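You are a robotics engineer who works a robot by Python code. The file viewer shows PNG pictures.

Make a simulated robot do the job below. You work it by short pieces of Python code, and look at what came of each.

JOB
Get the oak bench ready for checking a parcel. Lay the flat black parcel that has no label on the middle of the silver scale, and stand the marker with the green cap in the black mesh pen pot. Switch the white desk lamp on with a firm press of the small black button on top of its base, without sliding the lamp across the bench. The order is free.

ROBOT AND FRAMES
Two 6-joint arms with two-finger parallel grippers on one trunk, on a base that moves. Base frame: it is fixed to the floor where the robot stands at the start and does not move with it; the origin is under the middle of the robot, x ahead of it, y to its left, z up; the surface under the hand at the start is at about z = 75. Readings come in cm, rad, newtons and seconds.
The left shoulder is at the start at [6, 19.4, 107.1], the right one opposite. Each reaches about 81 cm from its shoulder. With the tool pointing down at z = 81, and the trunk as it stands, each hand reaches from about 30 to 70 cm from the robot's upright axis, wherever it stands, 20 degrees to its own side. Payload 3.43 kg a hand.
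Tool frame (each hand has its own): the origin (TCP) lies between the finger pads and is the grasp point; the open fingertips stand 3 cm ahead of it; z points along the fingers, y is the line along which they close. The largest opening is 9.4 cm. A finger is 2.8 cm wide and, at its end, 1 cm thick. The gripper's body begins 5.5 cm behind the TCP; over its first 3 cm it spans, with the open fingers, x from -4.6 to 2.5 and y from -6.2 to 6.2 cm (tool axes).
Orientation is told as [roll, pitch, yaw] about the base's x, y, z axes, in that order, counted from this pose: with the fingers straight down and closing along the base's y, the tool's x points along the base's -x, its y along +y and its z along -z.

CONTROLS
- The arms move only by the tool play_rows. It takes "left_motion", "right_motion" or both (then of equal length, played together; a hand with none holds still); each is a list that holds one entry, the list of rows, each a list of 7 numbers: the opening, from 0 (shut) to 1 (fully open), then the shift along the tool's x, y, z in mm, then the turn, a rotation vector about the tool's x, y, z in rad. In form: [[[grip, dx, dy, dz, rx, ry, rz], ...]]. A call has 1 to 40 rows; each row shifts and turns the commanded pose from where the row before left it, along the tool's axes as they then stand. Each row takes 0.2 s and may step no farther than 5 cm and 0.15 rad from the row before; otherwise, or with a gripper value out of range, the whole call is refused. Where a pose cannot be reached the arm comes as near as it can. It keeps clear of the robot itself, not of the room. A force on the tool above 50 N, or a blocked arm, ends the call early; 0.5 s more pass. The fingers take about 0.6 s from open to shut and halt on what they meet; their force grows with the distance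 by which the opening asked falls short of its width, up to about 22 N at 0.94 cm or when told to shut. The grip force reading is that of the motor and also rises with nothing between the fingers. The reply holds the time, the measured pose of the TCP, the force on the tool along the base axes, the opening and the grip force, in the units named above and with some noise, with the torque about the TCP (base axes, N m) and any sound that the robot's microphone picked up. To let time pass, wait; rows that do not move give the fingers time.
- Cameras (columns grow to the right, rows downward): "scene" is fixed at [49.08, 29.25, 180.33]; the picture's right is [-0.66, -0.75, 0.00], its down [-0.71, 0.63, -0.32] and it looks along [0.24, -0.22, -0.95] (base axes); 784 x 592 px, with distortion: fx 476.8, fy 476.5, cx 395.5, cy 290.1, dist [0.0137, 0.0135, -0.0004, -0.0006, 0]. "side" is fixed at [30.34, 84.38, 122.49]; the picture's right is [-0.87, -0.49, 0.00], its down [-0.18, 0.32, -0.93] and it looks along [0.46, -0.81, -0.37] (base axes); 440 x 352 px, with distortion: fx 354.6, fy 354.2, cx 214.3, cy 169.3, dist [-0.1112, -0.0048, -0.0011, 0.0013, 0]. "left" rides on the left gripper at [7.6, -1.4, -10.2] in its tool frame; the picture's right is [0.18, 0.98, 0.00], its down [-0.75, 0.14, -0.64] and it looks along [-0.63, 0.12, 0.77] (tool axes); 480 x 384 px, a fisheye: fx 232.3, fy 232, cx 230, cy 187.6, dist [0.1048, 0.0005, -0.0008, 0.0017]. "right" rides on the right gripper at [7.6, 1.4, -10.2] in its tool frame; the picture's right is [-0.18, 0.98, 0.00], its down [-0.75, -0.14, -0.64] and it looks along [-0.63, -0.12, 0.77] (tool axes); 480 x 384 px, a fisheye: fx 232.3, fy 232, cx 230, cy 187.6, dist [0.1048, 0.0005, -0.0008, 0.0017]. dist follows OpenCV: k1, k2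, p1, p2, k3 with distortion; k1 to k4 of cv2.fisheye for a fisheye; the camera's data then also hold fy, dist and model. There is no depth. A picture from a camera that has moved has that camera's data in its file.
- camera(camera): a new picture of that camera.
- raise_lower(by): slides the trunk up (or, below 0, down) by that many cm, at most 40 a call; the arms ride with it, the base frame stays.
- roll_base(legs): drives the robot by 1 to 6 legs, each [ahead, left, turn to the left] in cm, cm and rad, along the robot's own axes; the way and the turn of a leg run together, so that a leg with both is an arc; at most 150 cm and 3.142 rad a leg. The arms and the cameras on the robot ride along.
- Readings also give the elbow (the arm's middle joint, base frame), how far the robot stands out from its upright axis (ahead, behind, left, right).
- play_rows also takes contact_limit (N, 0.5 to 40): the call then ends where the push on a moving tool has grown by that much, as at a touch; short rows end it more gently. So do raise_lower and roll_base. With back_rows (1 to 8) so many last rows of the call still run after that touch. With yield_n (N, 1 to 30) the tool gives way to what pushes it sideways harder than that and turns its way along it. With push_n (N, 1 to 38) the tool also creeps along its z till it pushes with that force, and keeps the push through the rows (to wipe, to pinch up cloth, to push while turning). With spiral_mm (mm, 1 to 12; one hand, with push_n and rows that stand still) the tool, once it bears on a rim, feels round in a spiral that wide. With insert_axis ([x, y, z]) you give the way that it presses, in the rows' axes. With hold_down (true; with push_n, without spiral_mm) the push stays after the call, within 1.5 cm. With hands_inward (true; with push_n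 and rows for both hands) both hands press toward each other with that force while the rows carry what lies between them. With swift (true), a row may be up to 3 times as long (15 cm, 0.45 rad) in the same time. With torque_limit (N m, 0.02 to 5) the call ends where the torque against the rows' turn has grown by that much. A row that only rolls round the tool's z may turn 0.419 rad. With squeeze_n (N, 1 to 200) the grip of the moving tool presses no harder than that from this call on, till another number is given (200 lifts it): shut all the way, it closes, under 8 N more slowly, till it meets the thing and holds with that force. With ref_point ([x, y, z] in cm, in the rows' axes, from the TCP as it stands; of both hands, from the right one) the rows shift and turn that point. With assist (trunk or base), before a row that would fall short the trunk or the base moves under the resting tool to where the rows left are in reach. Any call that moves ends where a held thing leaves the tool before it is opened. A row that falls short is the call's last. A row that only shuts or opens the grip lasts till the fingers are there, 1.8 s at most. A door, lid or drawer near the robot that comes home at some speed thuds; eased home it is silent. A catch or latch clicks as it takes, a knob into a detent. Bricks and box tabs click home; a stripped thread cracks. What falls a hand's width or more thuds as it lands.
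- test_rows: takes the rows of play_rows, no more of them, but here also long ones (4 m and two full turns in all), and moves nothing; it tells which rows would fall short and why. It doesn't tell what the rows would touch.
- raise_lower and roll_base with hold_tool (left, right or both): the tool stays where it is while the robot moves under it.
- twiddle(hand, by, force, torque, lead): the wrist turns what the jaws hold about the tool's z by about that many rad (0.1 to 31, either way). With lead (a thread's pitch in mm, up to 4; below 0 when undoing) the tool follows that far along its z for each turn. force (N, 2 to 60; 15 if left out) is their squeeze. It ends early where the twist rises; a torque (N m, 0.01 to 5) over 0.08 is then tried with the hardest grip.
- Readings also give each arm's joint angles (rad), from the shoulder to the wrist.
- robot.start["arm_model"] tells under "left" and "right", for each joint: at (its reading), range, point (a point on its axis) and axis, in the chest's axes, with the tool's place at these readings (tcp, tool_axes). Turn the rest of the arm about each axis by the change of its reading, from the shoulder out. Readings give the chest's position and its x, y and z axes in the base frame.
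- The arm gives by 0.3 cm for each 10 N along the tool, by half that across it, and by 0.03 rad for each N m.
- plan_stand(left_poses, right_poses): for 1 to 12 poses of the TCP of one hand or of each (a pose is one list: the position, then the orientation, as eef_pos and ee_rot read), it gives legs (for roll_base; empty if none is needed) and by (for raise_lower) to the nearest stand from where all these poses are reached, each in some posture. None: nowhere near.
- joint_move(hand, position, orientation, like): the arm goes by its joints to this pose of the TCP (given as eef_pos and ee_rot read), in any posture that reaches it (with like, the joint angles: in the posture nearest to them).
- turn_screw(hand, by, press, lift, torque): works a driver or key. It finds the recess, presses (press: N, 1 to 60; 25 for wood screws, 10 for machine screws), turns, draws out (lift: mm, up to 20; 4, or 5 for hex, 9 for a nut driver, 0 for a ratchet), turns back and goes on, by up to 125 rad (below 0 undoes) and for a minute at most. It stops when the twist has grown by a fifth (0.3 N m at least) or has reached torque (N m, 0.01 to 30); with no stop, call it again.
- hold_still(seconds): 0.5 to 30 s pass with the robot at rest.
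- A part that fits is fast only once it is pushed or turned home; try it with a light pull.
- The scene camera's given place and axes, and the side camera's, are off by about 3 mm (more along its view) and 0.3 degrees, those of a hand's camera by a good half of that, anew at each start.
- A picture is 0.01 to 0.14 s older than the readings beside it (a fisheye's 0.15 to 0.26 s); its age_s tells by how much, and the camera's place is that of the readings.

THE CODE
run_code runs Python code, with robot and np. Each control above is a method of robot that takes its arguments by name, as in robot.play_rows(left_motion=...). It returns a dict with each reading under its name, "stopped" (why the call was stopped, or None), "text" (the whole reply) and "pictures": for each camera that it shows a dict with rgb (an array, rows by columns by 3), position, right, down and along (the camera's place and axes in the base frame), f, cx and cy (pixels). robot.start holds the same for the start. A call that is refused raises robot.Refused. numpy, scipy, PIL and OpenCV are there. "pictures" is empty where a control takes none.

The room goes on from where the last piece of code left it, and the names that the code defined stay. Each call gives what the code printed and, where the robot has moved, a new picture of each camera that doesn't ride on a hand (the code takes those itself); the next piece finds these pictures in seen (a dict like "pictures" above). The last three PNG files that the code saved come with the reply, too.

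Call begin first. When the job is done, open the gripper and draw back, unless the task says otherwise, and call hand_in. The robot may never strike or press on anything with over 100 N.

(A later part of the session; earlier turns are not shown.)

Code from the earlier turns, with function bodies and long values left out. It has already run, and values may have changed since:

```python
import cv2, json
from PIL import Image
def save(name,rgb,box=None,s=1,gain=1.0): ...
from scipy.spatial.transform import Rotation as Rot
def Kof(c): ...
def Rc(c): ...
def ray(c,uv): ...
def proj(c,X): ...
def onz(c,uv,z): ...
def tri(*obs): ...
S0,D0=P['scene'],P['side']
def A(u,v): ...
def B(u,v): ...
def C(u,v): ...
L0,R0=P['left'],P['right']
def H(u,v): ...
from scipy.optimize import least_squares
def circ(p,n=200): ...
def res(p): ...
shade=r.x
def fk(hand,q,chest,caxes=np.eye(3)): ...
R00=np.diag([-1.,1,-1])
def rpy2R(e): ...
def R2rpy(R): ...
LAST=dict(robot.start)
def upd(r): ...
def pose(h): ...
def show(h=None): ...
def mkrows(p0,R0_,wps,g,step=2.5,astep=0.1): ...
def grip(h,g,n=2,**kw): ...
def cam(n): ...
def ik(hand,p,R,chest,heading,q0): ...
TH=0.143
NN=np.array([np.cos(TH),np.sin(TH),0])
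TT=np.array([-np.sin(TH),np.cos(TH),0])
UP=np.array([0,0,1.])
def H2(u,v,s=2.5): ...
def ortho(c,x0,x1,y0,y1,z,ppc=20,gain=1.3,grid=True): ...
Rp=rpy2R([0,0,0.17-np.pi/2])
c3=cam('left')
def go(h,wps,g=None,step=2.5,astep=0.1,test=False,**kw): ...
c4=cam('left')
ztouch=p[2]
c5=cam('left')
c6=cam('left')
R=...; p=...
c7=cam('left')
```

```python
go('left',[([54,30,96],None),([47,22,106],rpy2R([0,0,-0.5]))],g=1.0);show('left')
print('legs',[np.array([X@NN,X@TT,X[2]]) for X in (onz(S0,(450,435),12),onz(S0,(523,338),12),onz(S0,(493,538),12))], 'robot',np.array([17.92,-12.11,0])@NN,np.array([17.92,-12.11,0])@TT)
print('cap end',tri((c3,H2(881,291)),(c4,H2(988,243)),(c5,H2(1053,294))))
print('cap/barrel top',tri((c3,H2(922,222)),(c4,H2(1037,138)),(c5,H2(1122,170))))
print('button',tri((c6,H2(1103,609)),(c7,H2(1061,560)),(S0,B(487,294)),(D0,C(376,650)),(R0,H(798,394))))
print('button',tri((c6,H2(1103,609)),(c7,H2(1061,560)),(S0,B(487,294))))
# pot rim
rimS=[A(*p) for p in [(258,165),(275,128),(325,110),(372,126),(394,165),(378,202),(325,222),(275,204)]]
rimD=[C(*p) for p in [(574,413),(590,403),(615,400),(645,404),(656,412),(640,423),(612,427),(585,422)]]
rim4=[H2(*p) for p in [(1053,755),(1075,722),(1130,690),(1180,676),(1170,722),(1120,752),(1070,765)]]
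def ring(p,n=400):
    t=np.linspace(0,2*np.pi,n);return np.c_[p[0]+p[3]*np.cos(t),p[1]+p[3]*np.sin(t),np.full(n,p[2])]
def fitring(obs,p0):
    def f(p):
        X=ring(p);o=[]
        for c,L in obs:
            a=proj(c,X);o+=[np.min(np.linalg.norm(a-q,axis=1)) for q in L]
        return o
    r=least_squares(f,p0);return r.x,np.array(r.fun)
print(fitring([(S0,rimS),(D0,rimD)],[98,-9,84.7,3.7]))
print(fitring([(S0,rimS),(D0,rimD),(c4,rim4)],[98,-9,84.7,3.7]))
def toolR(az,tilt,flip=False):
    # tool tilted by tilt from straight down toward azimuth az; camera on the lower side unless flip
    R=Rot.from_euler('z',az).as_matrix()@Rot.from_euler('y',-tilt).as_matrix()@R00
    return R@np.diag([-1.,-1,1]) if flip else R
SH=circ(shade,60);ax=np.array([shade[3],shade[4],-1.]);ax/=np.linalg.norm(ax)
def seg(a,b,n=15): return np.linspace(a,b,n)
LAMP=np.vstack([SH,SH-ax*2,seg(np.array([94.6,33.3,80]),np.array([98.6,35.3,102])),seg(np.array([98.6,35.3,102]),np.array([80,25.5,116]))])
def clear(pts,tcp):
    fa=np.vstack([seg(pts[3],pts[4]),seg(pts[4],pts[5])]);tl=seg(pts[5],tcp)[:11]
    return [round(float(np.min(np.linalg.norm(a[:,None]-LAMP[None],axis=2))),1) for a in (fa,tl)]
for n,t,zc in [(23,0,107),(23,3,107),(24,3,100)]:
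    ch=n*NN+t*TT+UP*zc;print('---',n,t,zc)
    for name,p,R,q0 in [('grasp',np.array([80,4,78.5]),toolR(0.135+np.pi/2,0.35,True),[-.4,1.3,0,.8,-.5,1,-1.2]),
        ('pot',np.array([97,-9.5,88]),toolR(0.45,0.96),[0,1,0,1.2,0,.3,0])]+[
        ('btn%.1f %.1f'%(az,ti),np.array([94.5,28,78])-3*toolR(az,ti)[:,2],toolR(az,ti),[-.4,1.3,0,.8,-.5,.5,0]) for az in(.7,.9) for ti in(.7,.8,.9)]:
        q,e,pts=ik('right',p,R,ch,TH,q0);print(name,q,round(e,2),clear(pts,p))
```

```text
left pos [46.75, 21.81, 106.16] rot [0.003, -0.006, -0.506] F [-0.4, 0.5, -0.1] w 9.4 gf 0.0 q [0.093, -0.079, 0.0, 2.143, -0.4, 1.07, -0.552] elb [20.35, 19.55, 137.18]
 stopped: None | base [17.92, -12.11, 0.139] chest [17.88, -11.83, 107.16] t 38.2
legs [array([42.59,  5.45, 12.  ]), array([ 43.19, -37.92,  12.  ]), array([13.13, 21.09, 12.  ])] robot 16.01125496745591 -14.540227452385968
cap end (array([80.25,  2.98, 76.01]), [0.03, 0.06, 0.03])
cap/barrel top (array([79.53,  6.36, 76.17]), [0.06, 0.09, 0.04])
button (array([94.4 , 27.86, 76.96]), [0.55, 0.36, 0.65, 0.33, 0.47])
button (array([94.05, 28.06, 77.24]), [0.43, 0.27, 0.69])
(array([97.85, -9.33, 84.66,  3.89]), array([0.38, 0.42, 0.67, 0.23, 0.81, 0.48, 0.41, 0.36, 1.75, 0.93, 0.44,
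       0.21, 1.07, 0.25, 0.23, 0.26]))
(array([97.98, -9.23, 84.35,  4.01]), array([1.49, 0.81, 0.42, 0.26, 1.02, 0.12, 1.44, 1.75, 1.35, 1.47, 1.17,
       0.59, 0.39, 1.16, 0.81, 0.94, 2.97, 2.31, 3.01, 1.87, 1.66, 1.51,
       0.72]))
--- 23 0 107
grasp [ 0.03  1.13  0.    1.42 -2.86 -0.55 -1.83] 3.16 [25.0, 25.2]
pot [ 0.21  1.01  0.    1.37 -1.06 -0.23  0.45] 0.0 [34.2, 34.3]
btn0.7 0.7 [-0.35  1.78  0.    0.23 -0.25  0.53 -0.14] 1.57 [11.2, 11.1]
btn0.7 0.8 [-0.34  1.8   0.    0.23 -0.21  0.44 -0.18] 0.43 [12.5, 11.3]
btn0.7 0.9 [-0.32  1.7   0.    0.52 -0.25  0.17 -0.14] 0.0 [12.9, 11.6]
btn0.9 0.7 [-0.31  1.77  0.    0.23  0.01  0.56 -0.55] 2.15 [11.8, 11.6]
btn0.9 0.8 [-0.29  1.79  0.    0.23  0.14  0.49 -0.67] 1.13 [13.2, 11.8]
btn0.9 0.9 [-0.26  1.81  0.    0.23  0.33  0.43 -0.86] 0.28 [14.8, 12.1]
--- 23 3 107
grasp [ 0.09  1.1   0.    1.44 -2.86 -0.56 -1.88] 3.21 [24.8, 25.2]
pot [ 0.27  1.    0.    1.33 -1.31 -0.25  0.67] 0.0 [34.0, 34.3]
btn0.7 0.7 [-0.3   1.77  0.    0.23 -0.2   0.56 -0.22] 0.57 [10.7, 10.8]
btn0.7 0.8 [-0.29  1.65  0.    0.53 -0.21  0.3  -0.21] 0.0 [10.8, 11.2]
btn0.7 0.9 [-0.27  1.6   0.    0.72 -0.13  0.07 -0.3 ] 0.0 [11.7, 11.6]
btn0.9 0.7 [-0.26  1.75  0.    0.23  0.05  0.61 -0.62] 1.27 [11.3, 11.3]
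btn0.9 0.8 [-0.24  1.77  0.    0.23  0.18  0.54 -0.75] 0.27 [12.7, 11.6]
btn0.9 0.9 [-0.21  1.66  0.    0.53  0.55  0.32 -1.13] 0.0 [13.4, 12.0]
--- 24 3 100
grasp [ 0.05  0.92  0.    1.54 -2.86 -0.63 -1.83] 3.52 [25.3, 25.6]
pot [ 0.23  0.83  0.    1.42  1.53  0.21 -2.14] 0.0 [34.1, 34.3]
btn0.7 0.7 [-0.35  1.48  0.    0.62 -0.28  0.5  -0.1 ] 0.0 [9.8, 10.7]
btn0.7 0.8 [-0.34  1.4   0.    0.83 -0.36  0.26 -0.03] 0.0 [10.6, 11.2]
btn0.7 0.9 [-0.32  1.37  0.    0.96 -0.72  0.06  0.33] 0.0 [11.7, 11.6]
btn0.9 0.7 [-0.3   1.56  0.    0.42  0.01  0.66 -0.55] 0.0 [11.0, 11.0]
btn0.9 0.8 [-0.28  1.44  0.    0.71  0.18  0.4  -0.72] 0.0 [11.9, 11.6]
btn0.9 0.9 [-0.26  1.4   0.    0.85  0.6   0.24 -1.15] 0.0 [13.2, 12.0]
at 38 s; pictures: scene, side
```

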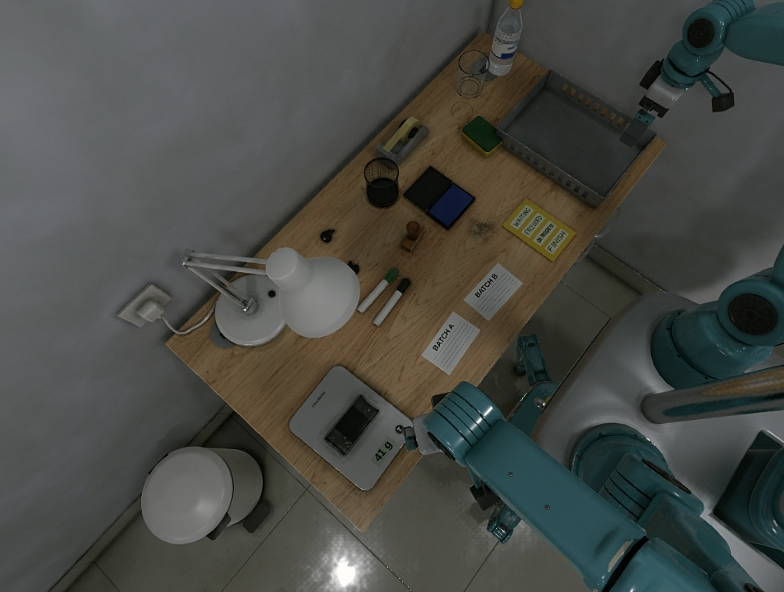

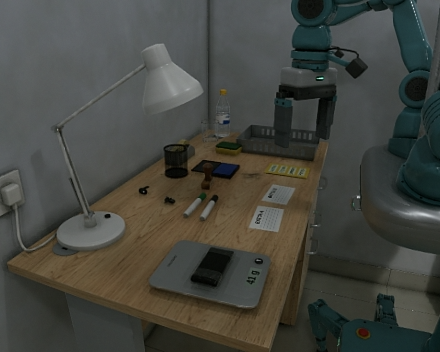

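```python
from scipy.spatial.transform import Slerp
def path_ik(hand,wps,ch,hd,q0,n=6,verbose=True):
    q=np.array(q0,float);out=[]
    for (p0,R0_),(p1,R1) in zip(wps[:-1],wps[1:]):
        sl=Slerp([0,1],Rot.from_matrix([R0_,R1]))
        for s in np.linspace(0,1,n+1)[1:]:
            p=np.array(p0)*(1-s)+np.array(p1)*s;R=sl(s).as_matrix()
            q,e,pts=ik(hand,p,R,ch,hd,q)
            if verbose: print('  ',p,q,round(e,2),clear(pts,p))
    return q
Rg=toolR(0.135+np.pi/2,0.35,True)
for zc,az,ti in [(100,0.7,0.96),(100,0.1,0.96),(94,0.45,0.96)]:
    ch=23.5*NN+2*TT+UP*zc;print('---',zc,az,ti)
    q,e,pts=ik('right',np.array([80,4,78.5]),Rg,ch,TH,[0,1,0,1.4,.6,.8,-2]);print(q,e)
    path_ik('right',[([80,4,78.5],Rg),([80,0,98],Rg),([88,-10,101],toolR(az,ti)),([97,-9.5,99],toolR(az,ti)),([97,-9.5,87],toolR(az,ti))],ch,TH,q,n=3)
```

```text
--- 100 0.7 0.96
[-0.04  0.98  0.    1.41 -0.    0.75  1.62] 6.510712482171216e-13
   [80.    2.67 85.  ] [-0.06  0.84  0.    1.42 -0.    0.88  1.64] 0.0 [21.2, 21.0]
   [80.    1.33 91.5 ] [-0.08  0.73  0.    1.37 -0.    1.03  1.66] 0.0 [22.1, 20.0]
   [80.  0. 98.] [-0.1   0.66  0.    1.27 -0.    1.21  1.68] 0.0 [24.4, 19.1]
   [82.67 -3.33 99.  ] [-0.11  0.53  0.    1.46 -0.24  0.89  1.09] 0.0 [25.1, 21.5]
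   [ 85.33  -6.67 100.  ] [-0.    0.41  0.    1.67 -0.15  0.45  0.22] 0.0 [29.4, 25.3]
   [ 88. -10. 101.] [ 0.2   0.43  0.    1.65  0.88  0.47 -1.59] 0.0 [36.8, 30.3]
   [ 91.    -9.83 100.33] [ 0.2   0.53  0.    1.51  0.81  0.49 -1.52] 0.0 [36.7, 31.1]
   [94.   -9.67 99.67] [ 0.2   0.63  0.    1.35  0.74  0.53 -1.43] 0.0 [36.8, 32.1]
   [97.  -9.5 99. ] [ 0.2   0.74  0.    1.16  0.66  0.59 -1.34] 0.0 [36.9, 33.3]
   [97.  -9.5 95. ] [ 0.22  0.79  0.    1.21  0.78  0.53 -1.49] 0.0 [36.8, 34.2]
   [97.  -9.5 91. ] [ 0.25  0.85  0.    1.23  0.91  0.49 -1.65] 0.0 [36.9, 35.5]
   [97.  -9.5 87. ] [ 0.27  0.92  0.    1.24  1.03  0.47 -1.8 ] 0.0 [37.3, 37.1]
--- 100 0.1 0.96
[-0.04  0.98  0.    1.41 -0.    0.75  1.62] 6.510712482171216e-13
   [80.    2.67 85.  ] [-0.06  0.84  0.    1.42 -0.    0.88  1.64] 0.0 [21.2, 21.0]
   [80.    1.33 91.5 ] [-0.08  0.73  0.    1.37 -0.    1.03  1.66] 0.0 [22.1, 20.0]
   [80.  0. 98.] [-0.1   0.66  0.    1.27 -0.    1.21  1.68] 0.0 [24.4, 19.1]
   [82.67 -3.33 99.  ] [-0.16  0.57  0.    1.39 -0.38  1.01  1.39] 0.0 [22.8, 20.5]
   [ 85.33  -6.67 100.  ] [-0.15  0.45  0.    1.65 -0.85  0.64  1.24] 0.0 [23.4, 22.5]
   [ 88. -10. 101.] [-0.01  0.38  0.    1.86 -1.96  0.26  1.7 ] 0.0 [27.9, 27.0]
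   [ 91.    -9.83 100.33] [ 0.    0.47  0.    1.73 -1.83  0.24  1.57] 0.0 [27.5, 27.1]
   [94.   -9.67 99.67] [ 0.01  0.56  0.    1.59 -1.64  0.22  1.37] 0.0 [27.3, 27.2]
   [97.  -9.5 99. ] [ 0.02  0.66  0.    1.44 -1.39  0.22  1.1 ] 0.0 [27.4, 27.4]
   [97.  -9.5 95. ] [ 0.05  0.72  0.    1.48 -1.87  0.2   1.58] 0.0 [27.5, 27.5]
   [97.  -9.5 91. ] [ 0.08  0.78  0.    1.5  -2.3   0.22  2.01] 0.0 [28.0, 28.0]
   [97.  -9.5 87. ] [ 0.11  0.86  0.    1.51 -2.59  0.27  2.28] 0.0 [29.1, 29.2]
--- 94 0.45 0.96
[-0.08  0.87  0.    1.4  -0.    0.87  1.66] 7.079746578105032e-11
   [80.    2.67 85.  ] [-0.1   0.76  0.    1.36 -0.    1.02  1.68] 0.0 [21.2, 21.0]
   [80.    1.33 91.5 ] [-0.12  0.68  0.    1.27 -0.    1.19  1.7 ] 0.0 [22.1, 20.0]
   [80.  0. 98.] [-0.14  0.64  0.    1.1  -0.    1.4   1.72] 0.0 [24.4, 19.1]
   [82.67 -3.33 99.  ] [-0.18  0.52  0.    1.28 -0.29  1.12  1.21] 0.0 [24.1, 21.1]
   [ 85.33  -6.67 100.  ] [-0.11  0.36  0.    1.55 -0.44  0.66  0.65] 0.0 [26.9, 24.4]
   [ 88. -10. 101.] [ 0.08  0.31  0.    1.68  0.35  0.28 -0.85] 0.0 [33.4, 29.2]
   [ 91.    -9.83 100.33] [ 0.08  0.41  0.    1.55  0.33  0.31 -0.83] 0.0 [33.1, 30.0]
   [94.   -9.67 99.67] [ 0.09  0.51  0.    1.4   0.3   0.35 -0.8 ] 0.0 [33.0, 30.9]
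   [97.  -9.5 99. ] [ 0.09  0.62  0.    1.23  0.27  0.41 -0.77] 0.0 [33.2, 31.9]
   [97.  -9.5 95. ] [ 0.12  0.65  0.    1.31  0.42  0.32 -0.94] 0.0 [33.2, 32.5]
   [97.  -9.5 91. ] [ 0.15  0.7   0.    1.36  0.67  0.24 -1.21] 0.0 [33.7, 33.4]
   [97.  -9.5 87. ] [ 0.17  0.76  0.    1.4   1.03  0.2  -1.59] 0.0 [34.4, 34.6]
at 38 s; pictures: none, as the robot has not moved
```

```python
r=upd(robot.roll_base(legs=[[0,16.5,0],[7.3,0,0]]));show()
r=upd(robot.raise_lower(by=-7,contact_limit=10));show()
Rq=toolR(0.7,0.96)
r=go('right',[([74,-12,96],rpy2R([0,0,-0.8])),([80,2,88],Rg),([80,4,78.5],Rg),([80,0,98],Rg),([88,-10,101],Rq)],test=True,step=5,astep=.15)
```

```text
left pos [52.11, 39.04, 106.07] rot [0.0, -0.004, -0.509] F [0.6, 0.2, -0.3] w 9.4 gf 0.0 q [0.096, -0.075, 0.0, 2.14, -0.394, 1.073, -0.557] elb [25.89, 36.27, 137.3]
right pos [68.46, -30.93, 103.91] rot [-0.001, -0.008, 0.14] F [0.2, 0.5, -0.4] w 9.41 gf 0.2 q [0.428, 0.192, 0.0, 1.731, -0.36, 1.087, -0.281] elb [42.08, -25.95, 134.34]
 stopped: None | base [22.76, 5.04, 0.139] chest [22.92, 5.3, 107.13] t 42.9
left pos [51.92, 39.09, 99.18] rot [0.0, -0.006, -0.509] F [0.1, 1.2, -0.7] w 9.4 gf 0.1 q [0.098, -0.075, 0.0, 2.142, -0.394, 1.072, -0.557] elb [25.66, 36.39, 130.11]
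right pos [68.42, -30.95, 96.98] rot [-0.003, -0.008, 0.14] F [0.0, -0.6, 0.1] w 9.41 gf 0.1 q [0.428, 0.194, 0.0, 1.733, -0.36, 1.084, -0.281] elb [41.78, -25.86, 127.81]
 stopped: None | base [22.77, 5.04, 0.139] chest [22.88, 5.32, 100.11] t 47.8
34 every row is in reach
at 48 s; pictures: scene, side
```

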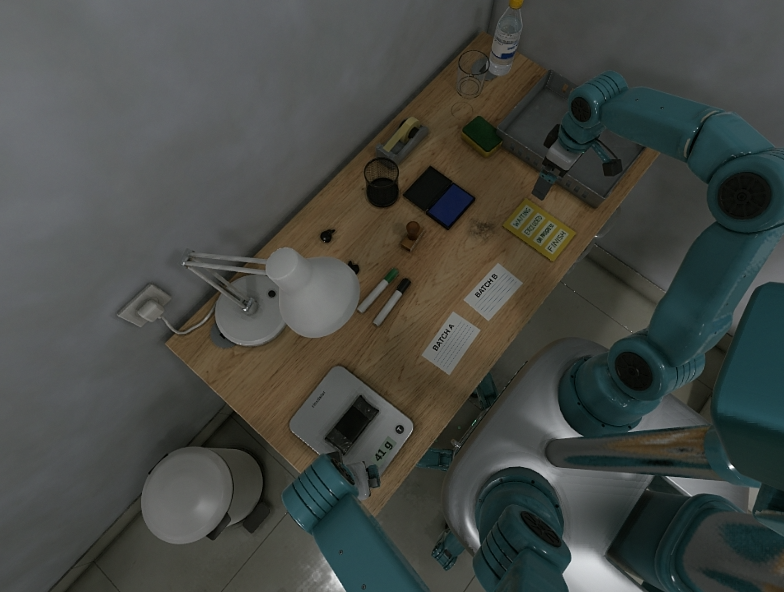

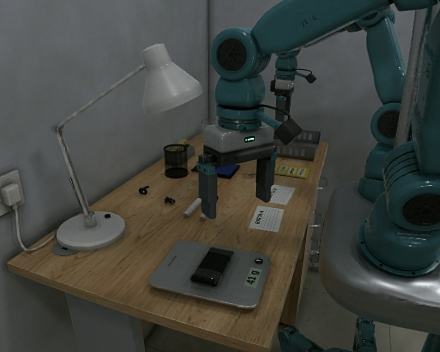

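```python
go('left',[([46,46,112],rpy2R([0,0,0.2]))]);show('left')
go('right',[([84,-18,99],toolR(0.6,0.6))]);show('right')
d1=cam('right');save('a.png',d1['rgb'],None,2.5,1.4)
go('right',[([92,-13,95],Rq)]);show('right')
d2=cam('right');save('b.png',d2['rgb'],None,2.5,1.4)
```

```text
left pos [45.99, 46.03, 111.94] rot [0.002, 0.001, 0.206] F [0.6, 0.1, 0.4] w 9.4 gf 0.1 q [0.236, -0.257, 0.0, 1.789, -0.342, 1.531, -0.169] elb [19.96, 34.33, 130.46]
 stopped: None | base [22.77, 5.04, 0.139] chest [22.92, 5.33, 100.11] t 49.9
right pos [84.03, -18.03, 99.08] rot [-0.003, -0.598, 0.601] F [-0.9, 0.1, -1.2] w 9.41 gf 0.1 q [0.258, 0.379, 0.0, 1.587, 0.133, 0.654, -0.899] elb [47.52, -24.16, 125.21]
 stopped: None | base [22.77, 5.04, 0.139] chest [22.88, 5.32, 100.11] t 52.3
right pos [91.77, -12.85, 95.02] rot [0.002, -0.962, 0.702] F [-0.4, 0.3, 0.4] w 9.41 gf 0.1 q [0.297, 0.639, 0.0, 1.471, 0.965, 0.52, -1.745] elb [54.09, -24.15, 120.04]
 stopped: None | base [22.77, 5.04, 0.139] chest [22.84, 5.33, 100.11] t 53.8
at 54 s; pictures: scene, side, a.png, b.png
```

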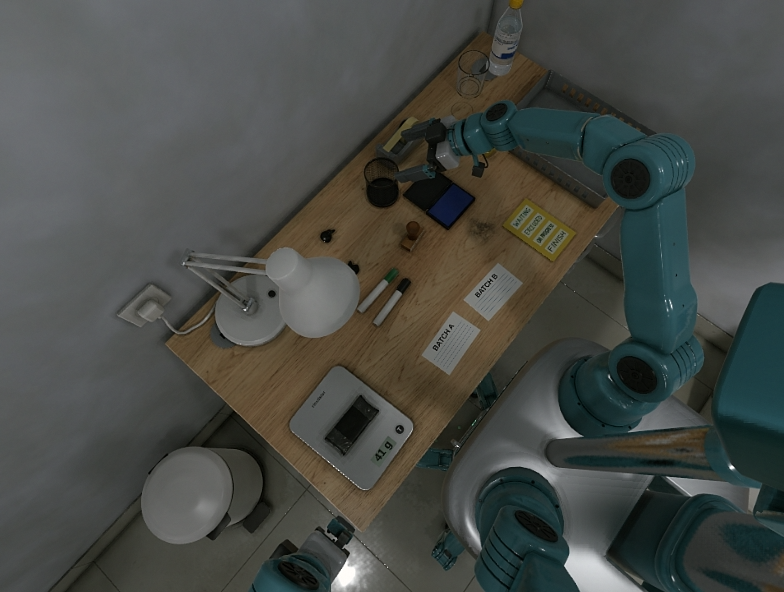

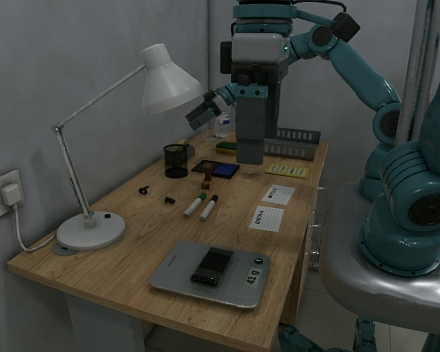

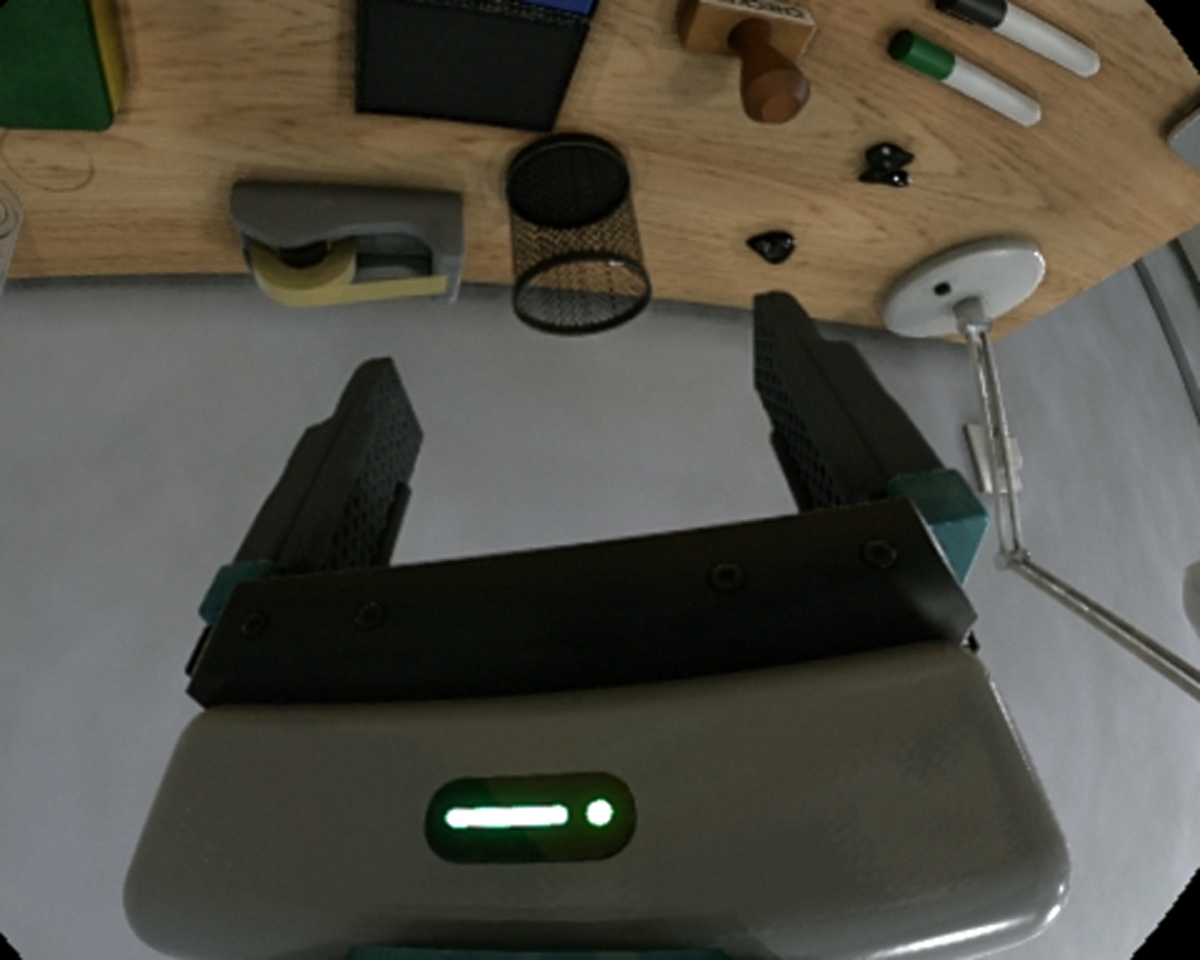

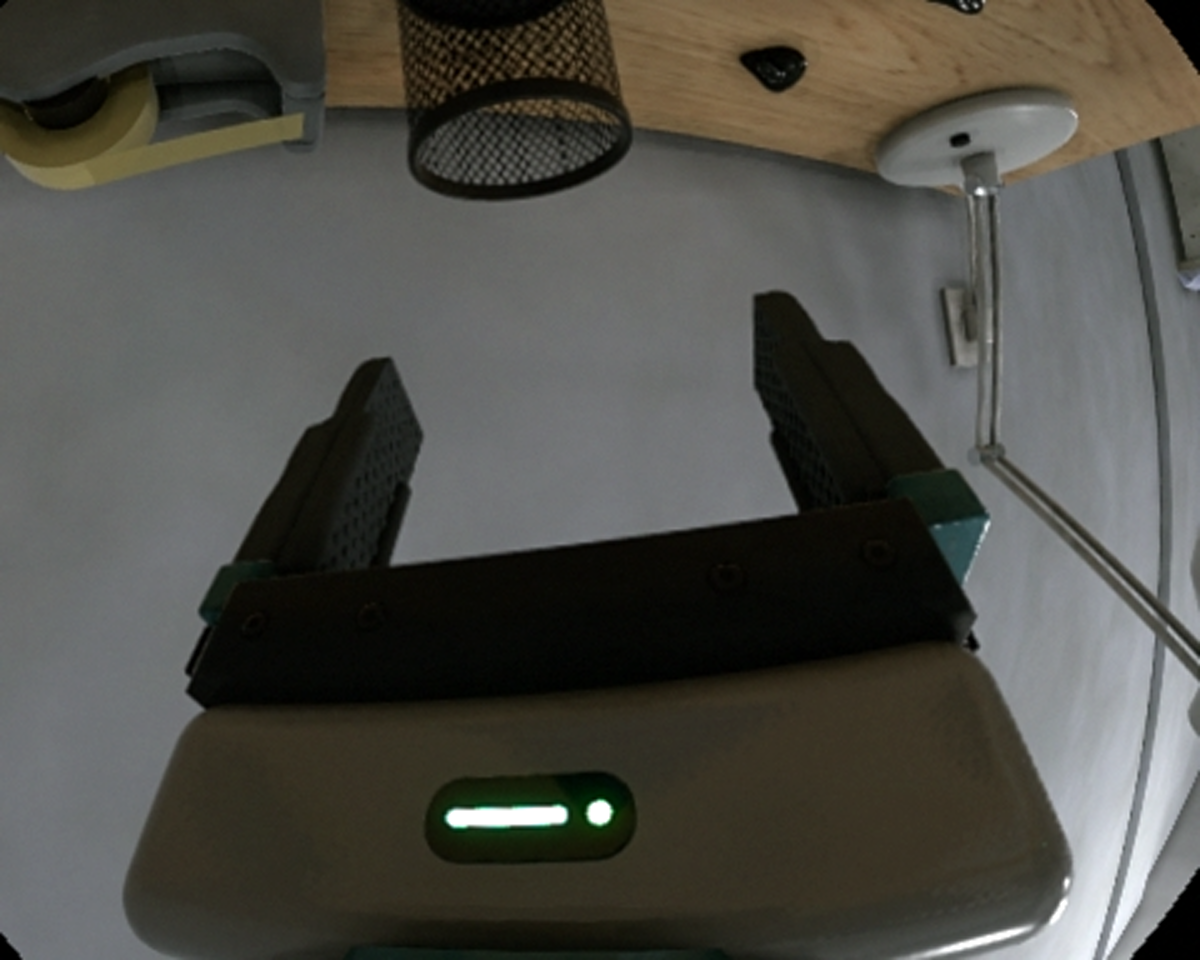

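```python
rim1=[H2(*p) for p in [(515,300),(530,272),(585,255),(630,264),(648,290),(630,316),(575,331),(530,322)]]
rim2=[H2(*p) for p in [(412,155),(440,112),(520,87),(590,94),(626,130),(590,170),(500,192),(440,184)]]
print(fitring([(d1,rim1),(d2,rim2)],[98,-9,84.7,3.7]))
print(fitring([(d1,rim1),(d2,rim2),(S0,rimS)],[98,-9,84.7,3.7]))
go('right',[([84,-14,99],toolR(0.6,0.6)),([78,-6,96],rpy2R([0,0,-0.5])),([80,1.5,88],Rg)],g=0.34);show('right')
go('right',[([80,3.0,83],Rg)]);show('right')
d3=cam('right');save('a.png',d3['rgb'],None,2.5,1.4)
Image.fromarray(ortho(d3,70,90,-6,20,76.05,ppc=40,gain=1.4)).save('b.png')
```

```text
(array([98.76, -8.74, 84.01,  4.03]), array([0.07, 0.53, 0.16, 0.87, 0.8 , 0.33, 0.31, 0.43, 0.78, 0.61, 0.37,
       0.25, 0.12, 0.39, 0.34, 0.24]))
(array([97.81, -9.35, 84.62,  3.83]), array([0.11, 0.19, 0.66, 0.99, 0.11, 1.24, 1.04, 0.95, 1.06, 0.81, 0.66,
       0.16, 0.26, 0.2 , 0.24, 0.7 , 0.08, 0.11, 0.28, 0.01, 0.88, 0.46,
       0.37, 0.15]))
right pos [80.24, 1.31, 87.99] rot [-0.003, 0.355, -1.444] F [1.0, 0.2, 0.2] w 3.26 gf 0.1 q [-0.056, 0.796, 0.0, 1.386, 0.007, 0.958, 1.635] elb [57.05, -14.91, 119.23]
 stopped: None | base [22.77, 5.04, 0.139] chest [22.91, 5.33, 100.11] t 59.6
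right pos [79.78, 3.32, 83.02] rot [0.003, 0.35, -1.429] F [-0.8, -0.3, -0.6] w 3.26 gf 0.1 q [-0.058, 0.885, 0.0, 1.422, 0.0, 0.831, 1.63] elb [58.65, -13.69, 116.99]
 stopped: None | base [22.77, 5.03, 0.139] chest [22.87, 5.32, 100.11] t 60.7
at 61 s; pictures: scene, side, a.png, b.png
```

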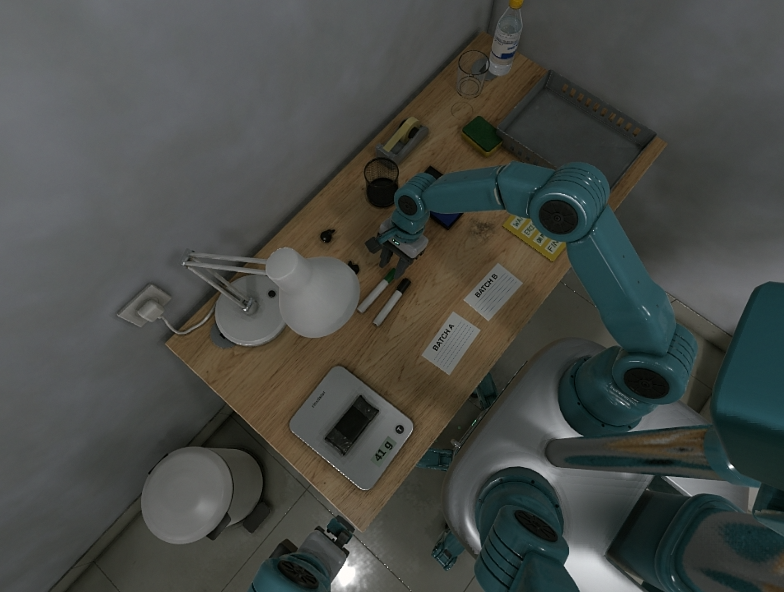

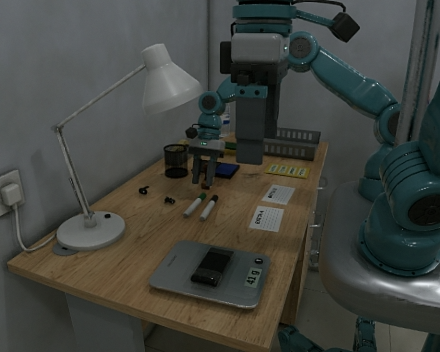

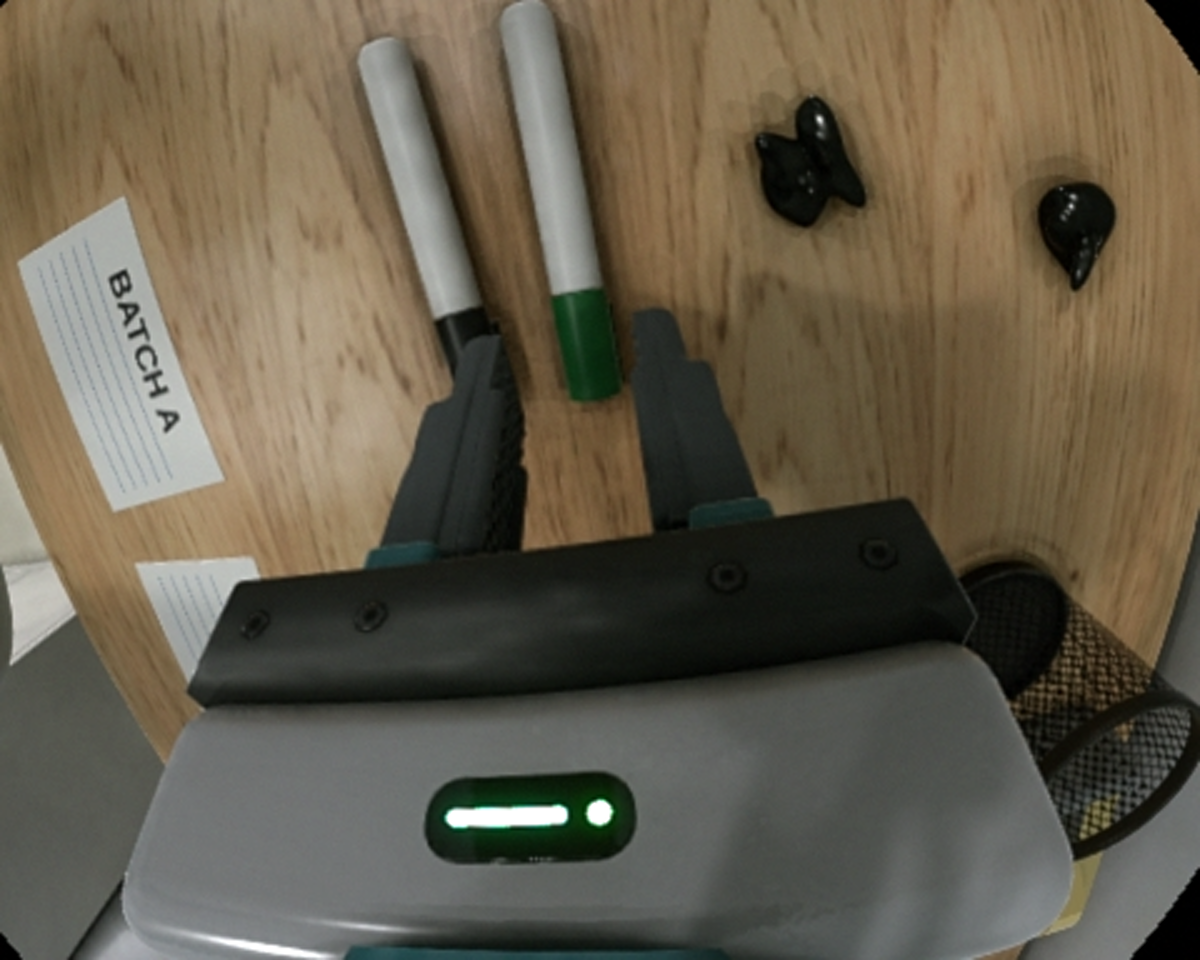

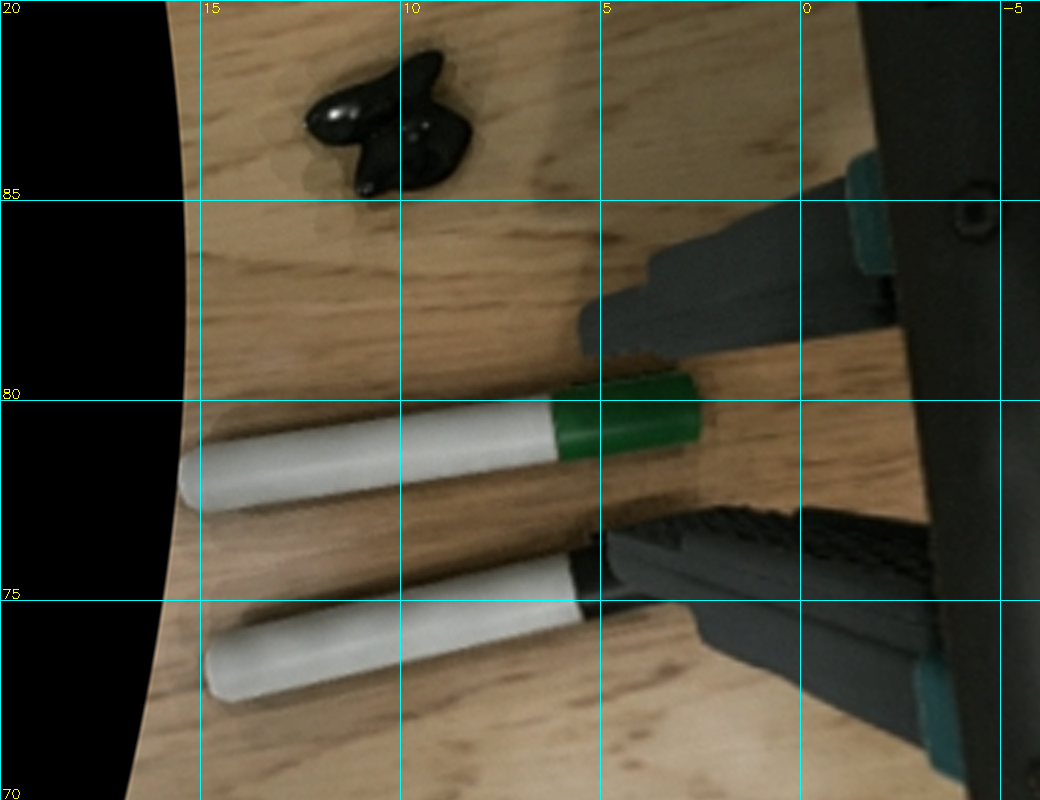

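```python
Rg=toolR(0.146+np.pi/2,0.35,True)
go('right',[([79.7,3.9,80.6],Rg)],g=0.31,step=0.8);show('right')
upd(robot.hold_still(seconds=0.5));show('right')
d4=cam('right');im=d4['rgb'].copy()
p,R=pose('right');w=LAST['right_grip_width']/2
big=cv2.resize(np.clip(im*1.5,0,255).astype(np.uint8),None,fx=4,fy=4,interpolation=cv2.INTER_CUBIC)
for dz,col in((0,(255,0,0)),(p[2]-78.45,(0,255,255))):
    for sgn in(-1,1):
        q=proj(d4,[p-UP*dz+R@[x,sgn*y,3] for x,y in[(1.4,w),(1.4,w+1),(-1.4,w+1),(-1.4,w)]])
        cv2.polylines(big,[((q+.5)*4-.5).round().astype(np.int32)],True,col,1)
Image.fromarray(big[200:950,500:1350]).save('a.png')
Image.fromarray(ortho(d4,70,90,-6,20,75.85,ppc=40,gain=1.4)).save('b.png')
```

```text
right pos [79.8, 3.71, 80.6] rot [-0.001, 0.343, -1.425] F [0.9, 0.7, -0.3] w 2.94 gf 0.1 q [-0.054, 0.942, 0.0, 1.403, -0.007, 0.801, 1.625] elb [59.54, -12.96, 115.54]
 stopped: None | base [22.77, 5.04, 0.139] chest [22.86, 5.31, 100.11] t 62.0
right pos [79.78, 3.74, 80.58] rot [-0.001, 0.343, -1.425] F [0.4, 1.4, -1.2] w 2.94 gf 0.1 q [-0.056, 0.942, 0.0, 1.405, -0.007, 0.799, 1.625] elb [59.54, -12.96, 115.54]
 stopped: None | base [22.77, 5.04, 0.139] chest [22.86, 5.32, 100.11] t 62.5
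at 63 s; pictures: scene, side, a.png, b.png
```

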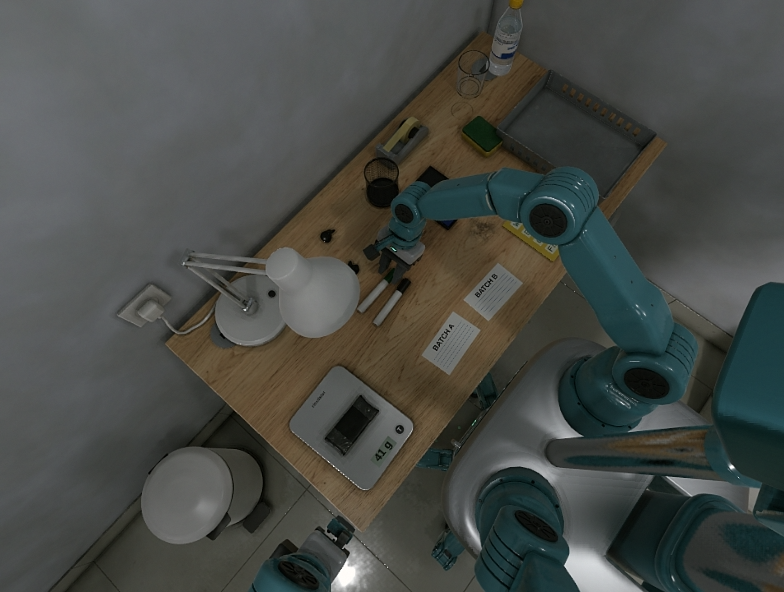

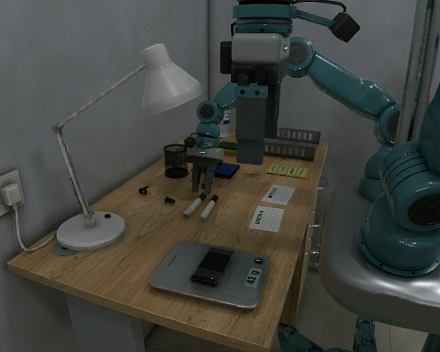

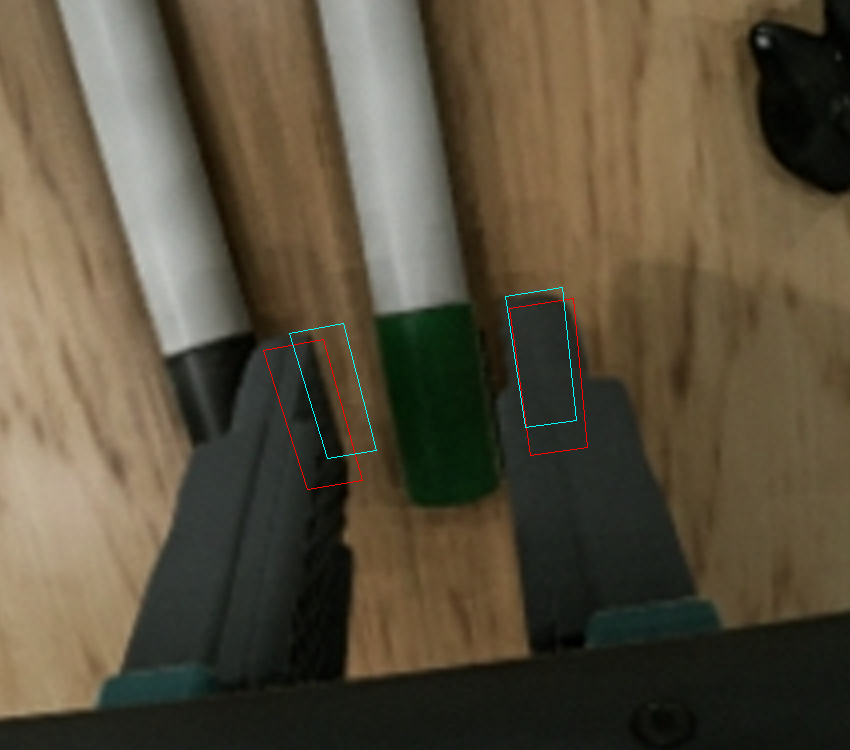

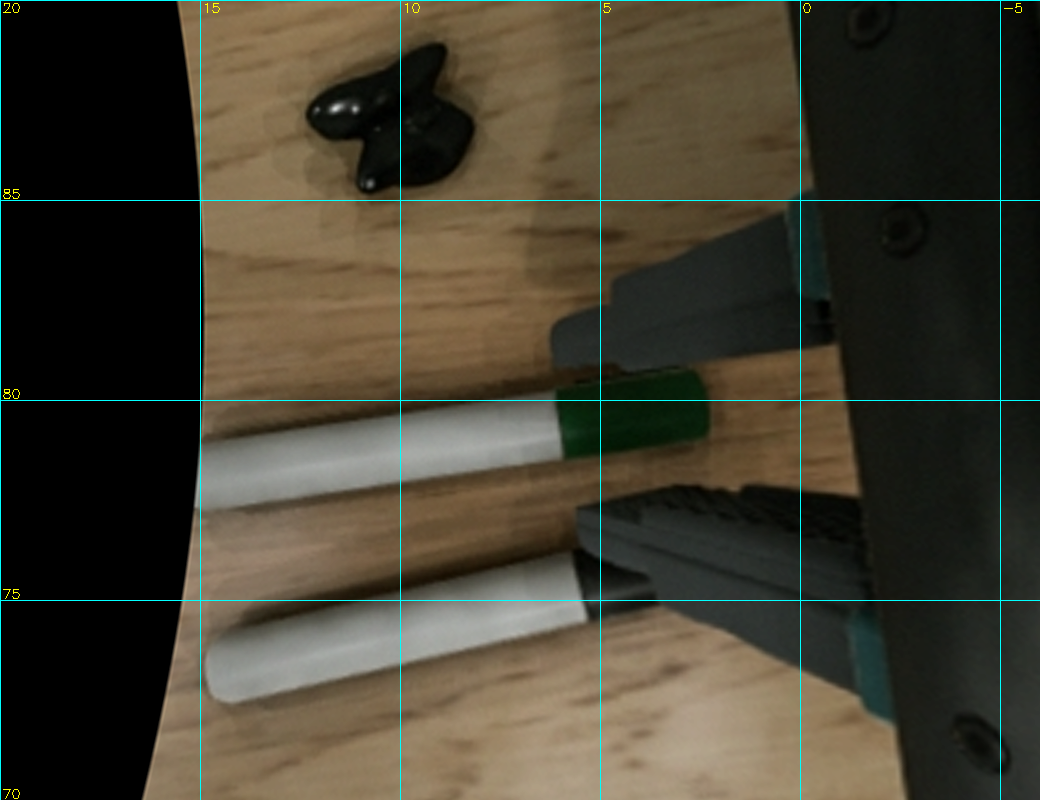

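```python
def rel(h,d,**kw):
    p,R=pose(h);return go(h,[(p+np.array(d,float),R)],**kw)
rel('right',[0.05,0,-2.7],step=0.25,contact_limit=3);show('right')
rel('right',[0,0,0.15]);show('right')
grip('right',0,3,squeeze_n=16);show('right')
d5=cam('right');save('a.png',d5['rgb'],None,2.5,1.4)
pg,Rgm=pose('right')
```

```text
!! stopped in row 11 (right hand): the force on the tool changed by as much as was asked; the commanded pose now lies on the row's line, as far along as the tool got []
right pos [79.74, 3.77, 78.28] rot [-0.001, 0.343, -1.425] F [0.2, 0.5, 0.4] w 2.94 gf 0.0 q [-0.038, 0.988, 0.0, 1.4, -0.009, 0.759, 1.609] elb [60.15, -13.0, 114.29]
 stopped: stopped in row 11 (right hand): the force on the tool changed by as much as was asked; the commanded pose now lies on the row's line, as far along as the tool got | base [22.77, 5.04, 0.139] chest [22.86, 5.32, 100.1] t 65.4
right pos [79.69, 3.89, 78.37] rot [-0.001, 0.343, -1.425] F [-0.3, 0.9, 0.3] w 2.94 gf 0.0 q [-0.04, 0.983, 0.0, 1.408, -0.009, 0.756, 1.611] elb [60.17, -13.12, 114.53]
 stopped: None | base [22.77, 5.04, 0.139] chest [22.86, 5.33, 100.11] t 65.9
right pos [79.69, 3.87, 78.4] rot [-0.001, 0.343, -1.425] F [-0.2, -0.1, -0.7] w 1.79 gf 13.0 q [-0.04, 0.981, 0.0, 1.41, -0.009, 0.756, 1.613] elb [60.17, -13.12, 114.53]
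 stopped: None | base [22.77, 5.04, 0.139] chest [22.88, 5.33, 100.11] t 67.3
at 67 s; pictures: scene, side, a.png
```

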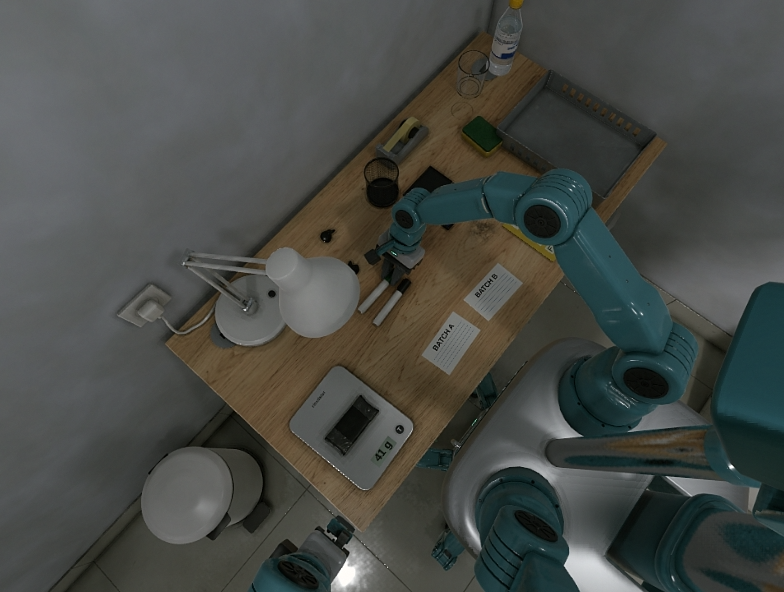

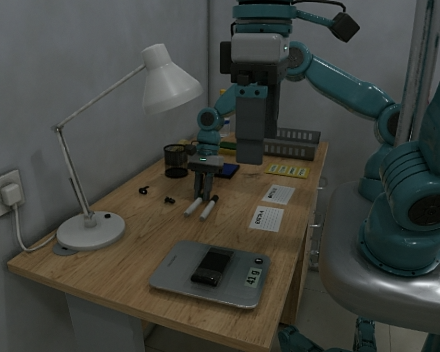

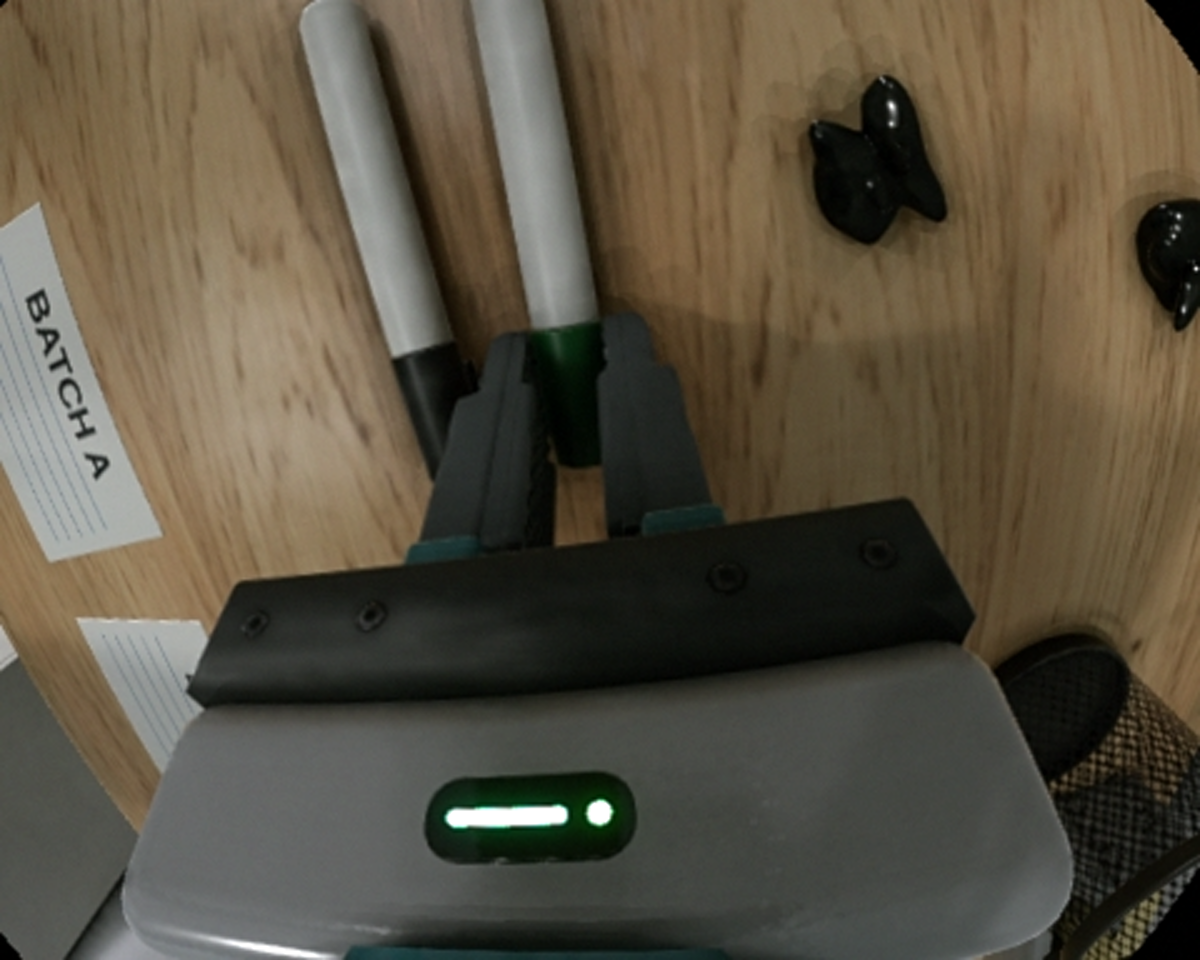

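```python
tail_t=Rgm.T@(np.array([78.0,15.4,75.85])-pg);cap_t=Rgm.T@(np.array([79.88,2.45,75.88])-pg);print(tail_t,cap_t)
rel('right',[0,0,5],step=0.8);show('right')
d6=cam('right');save('a.png',d6['rgb'],None,2.5,1.4)
```

```text
[10.12  0.01  6.32] [-2.2  -0.02  1.89]
right pos [79.79, 3.78, 83.53] rot [-0.001, 0.343, -1.423] F [0.3, -0.1, -0.3] w 1.79 gf 13.7 q [-0.075, 0.885, 0.0, 1.407, -0.009, 0.853, 1.644] elb [58.72, -13.63, 117.14]
 stopped: None | base [22.77, 5.04, 0.139] chest [22.89, 5.32, 100.11] t 69.1
at 69 s; pictures: scene, side, a.png
```

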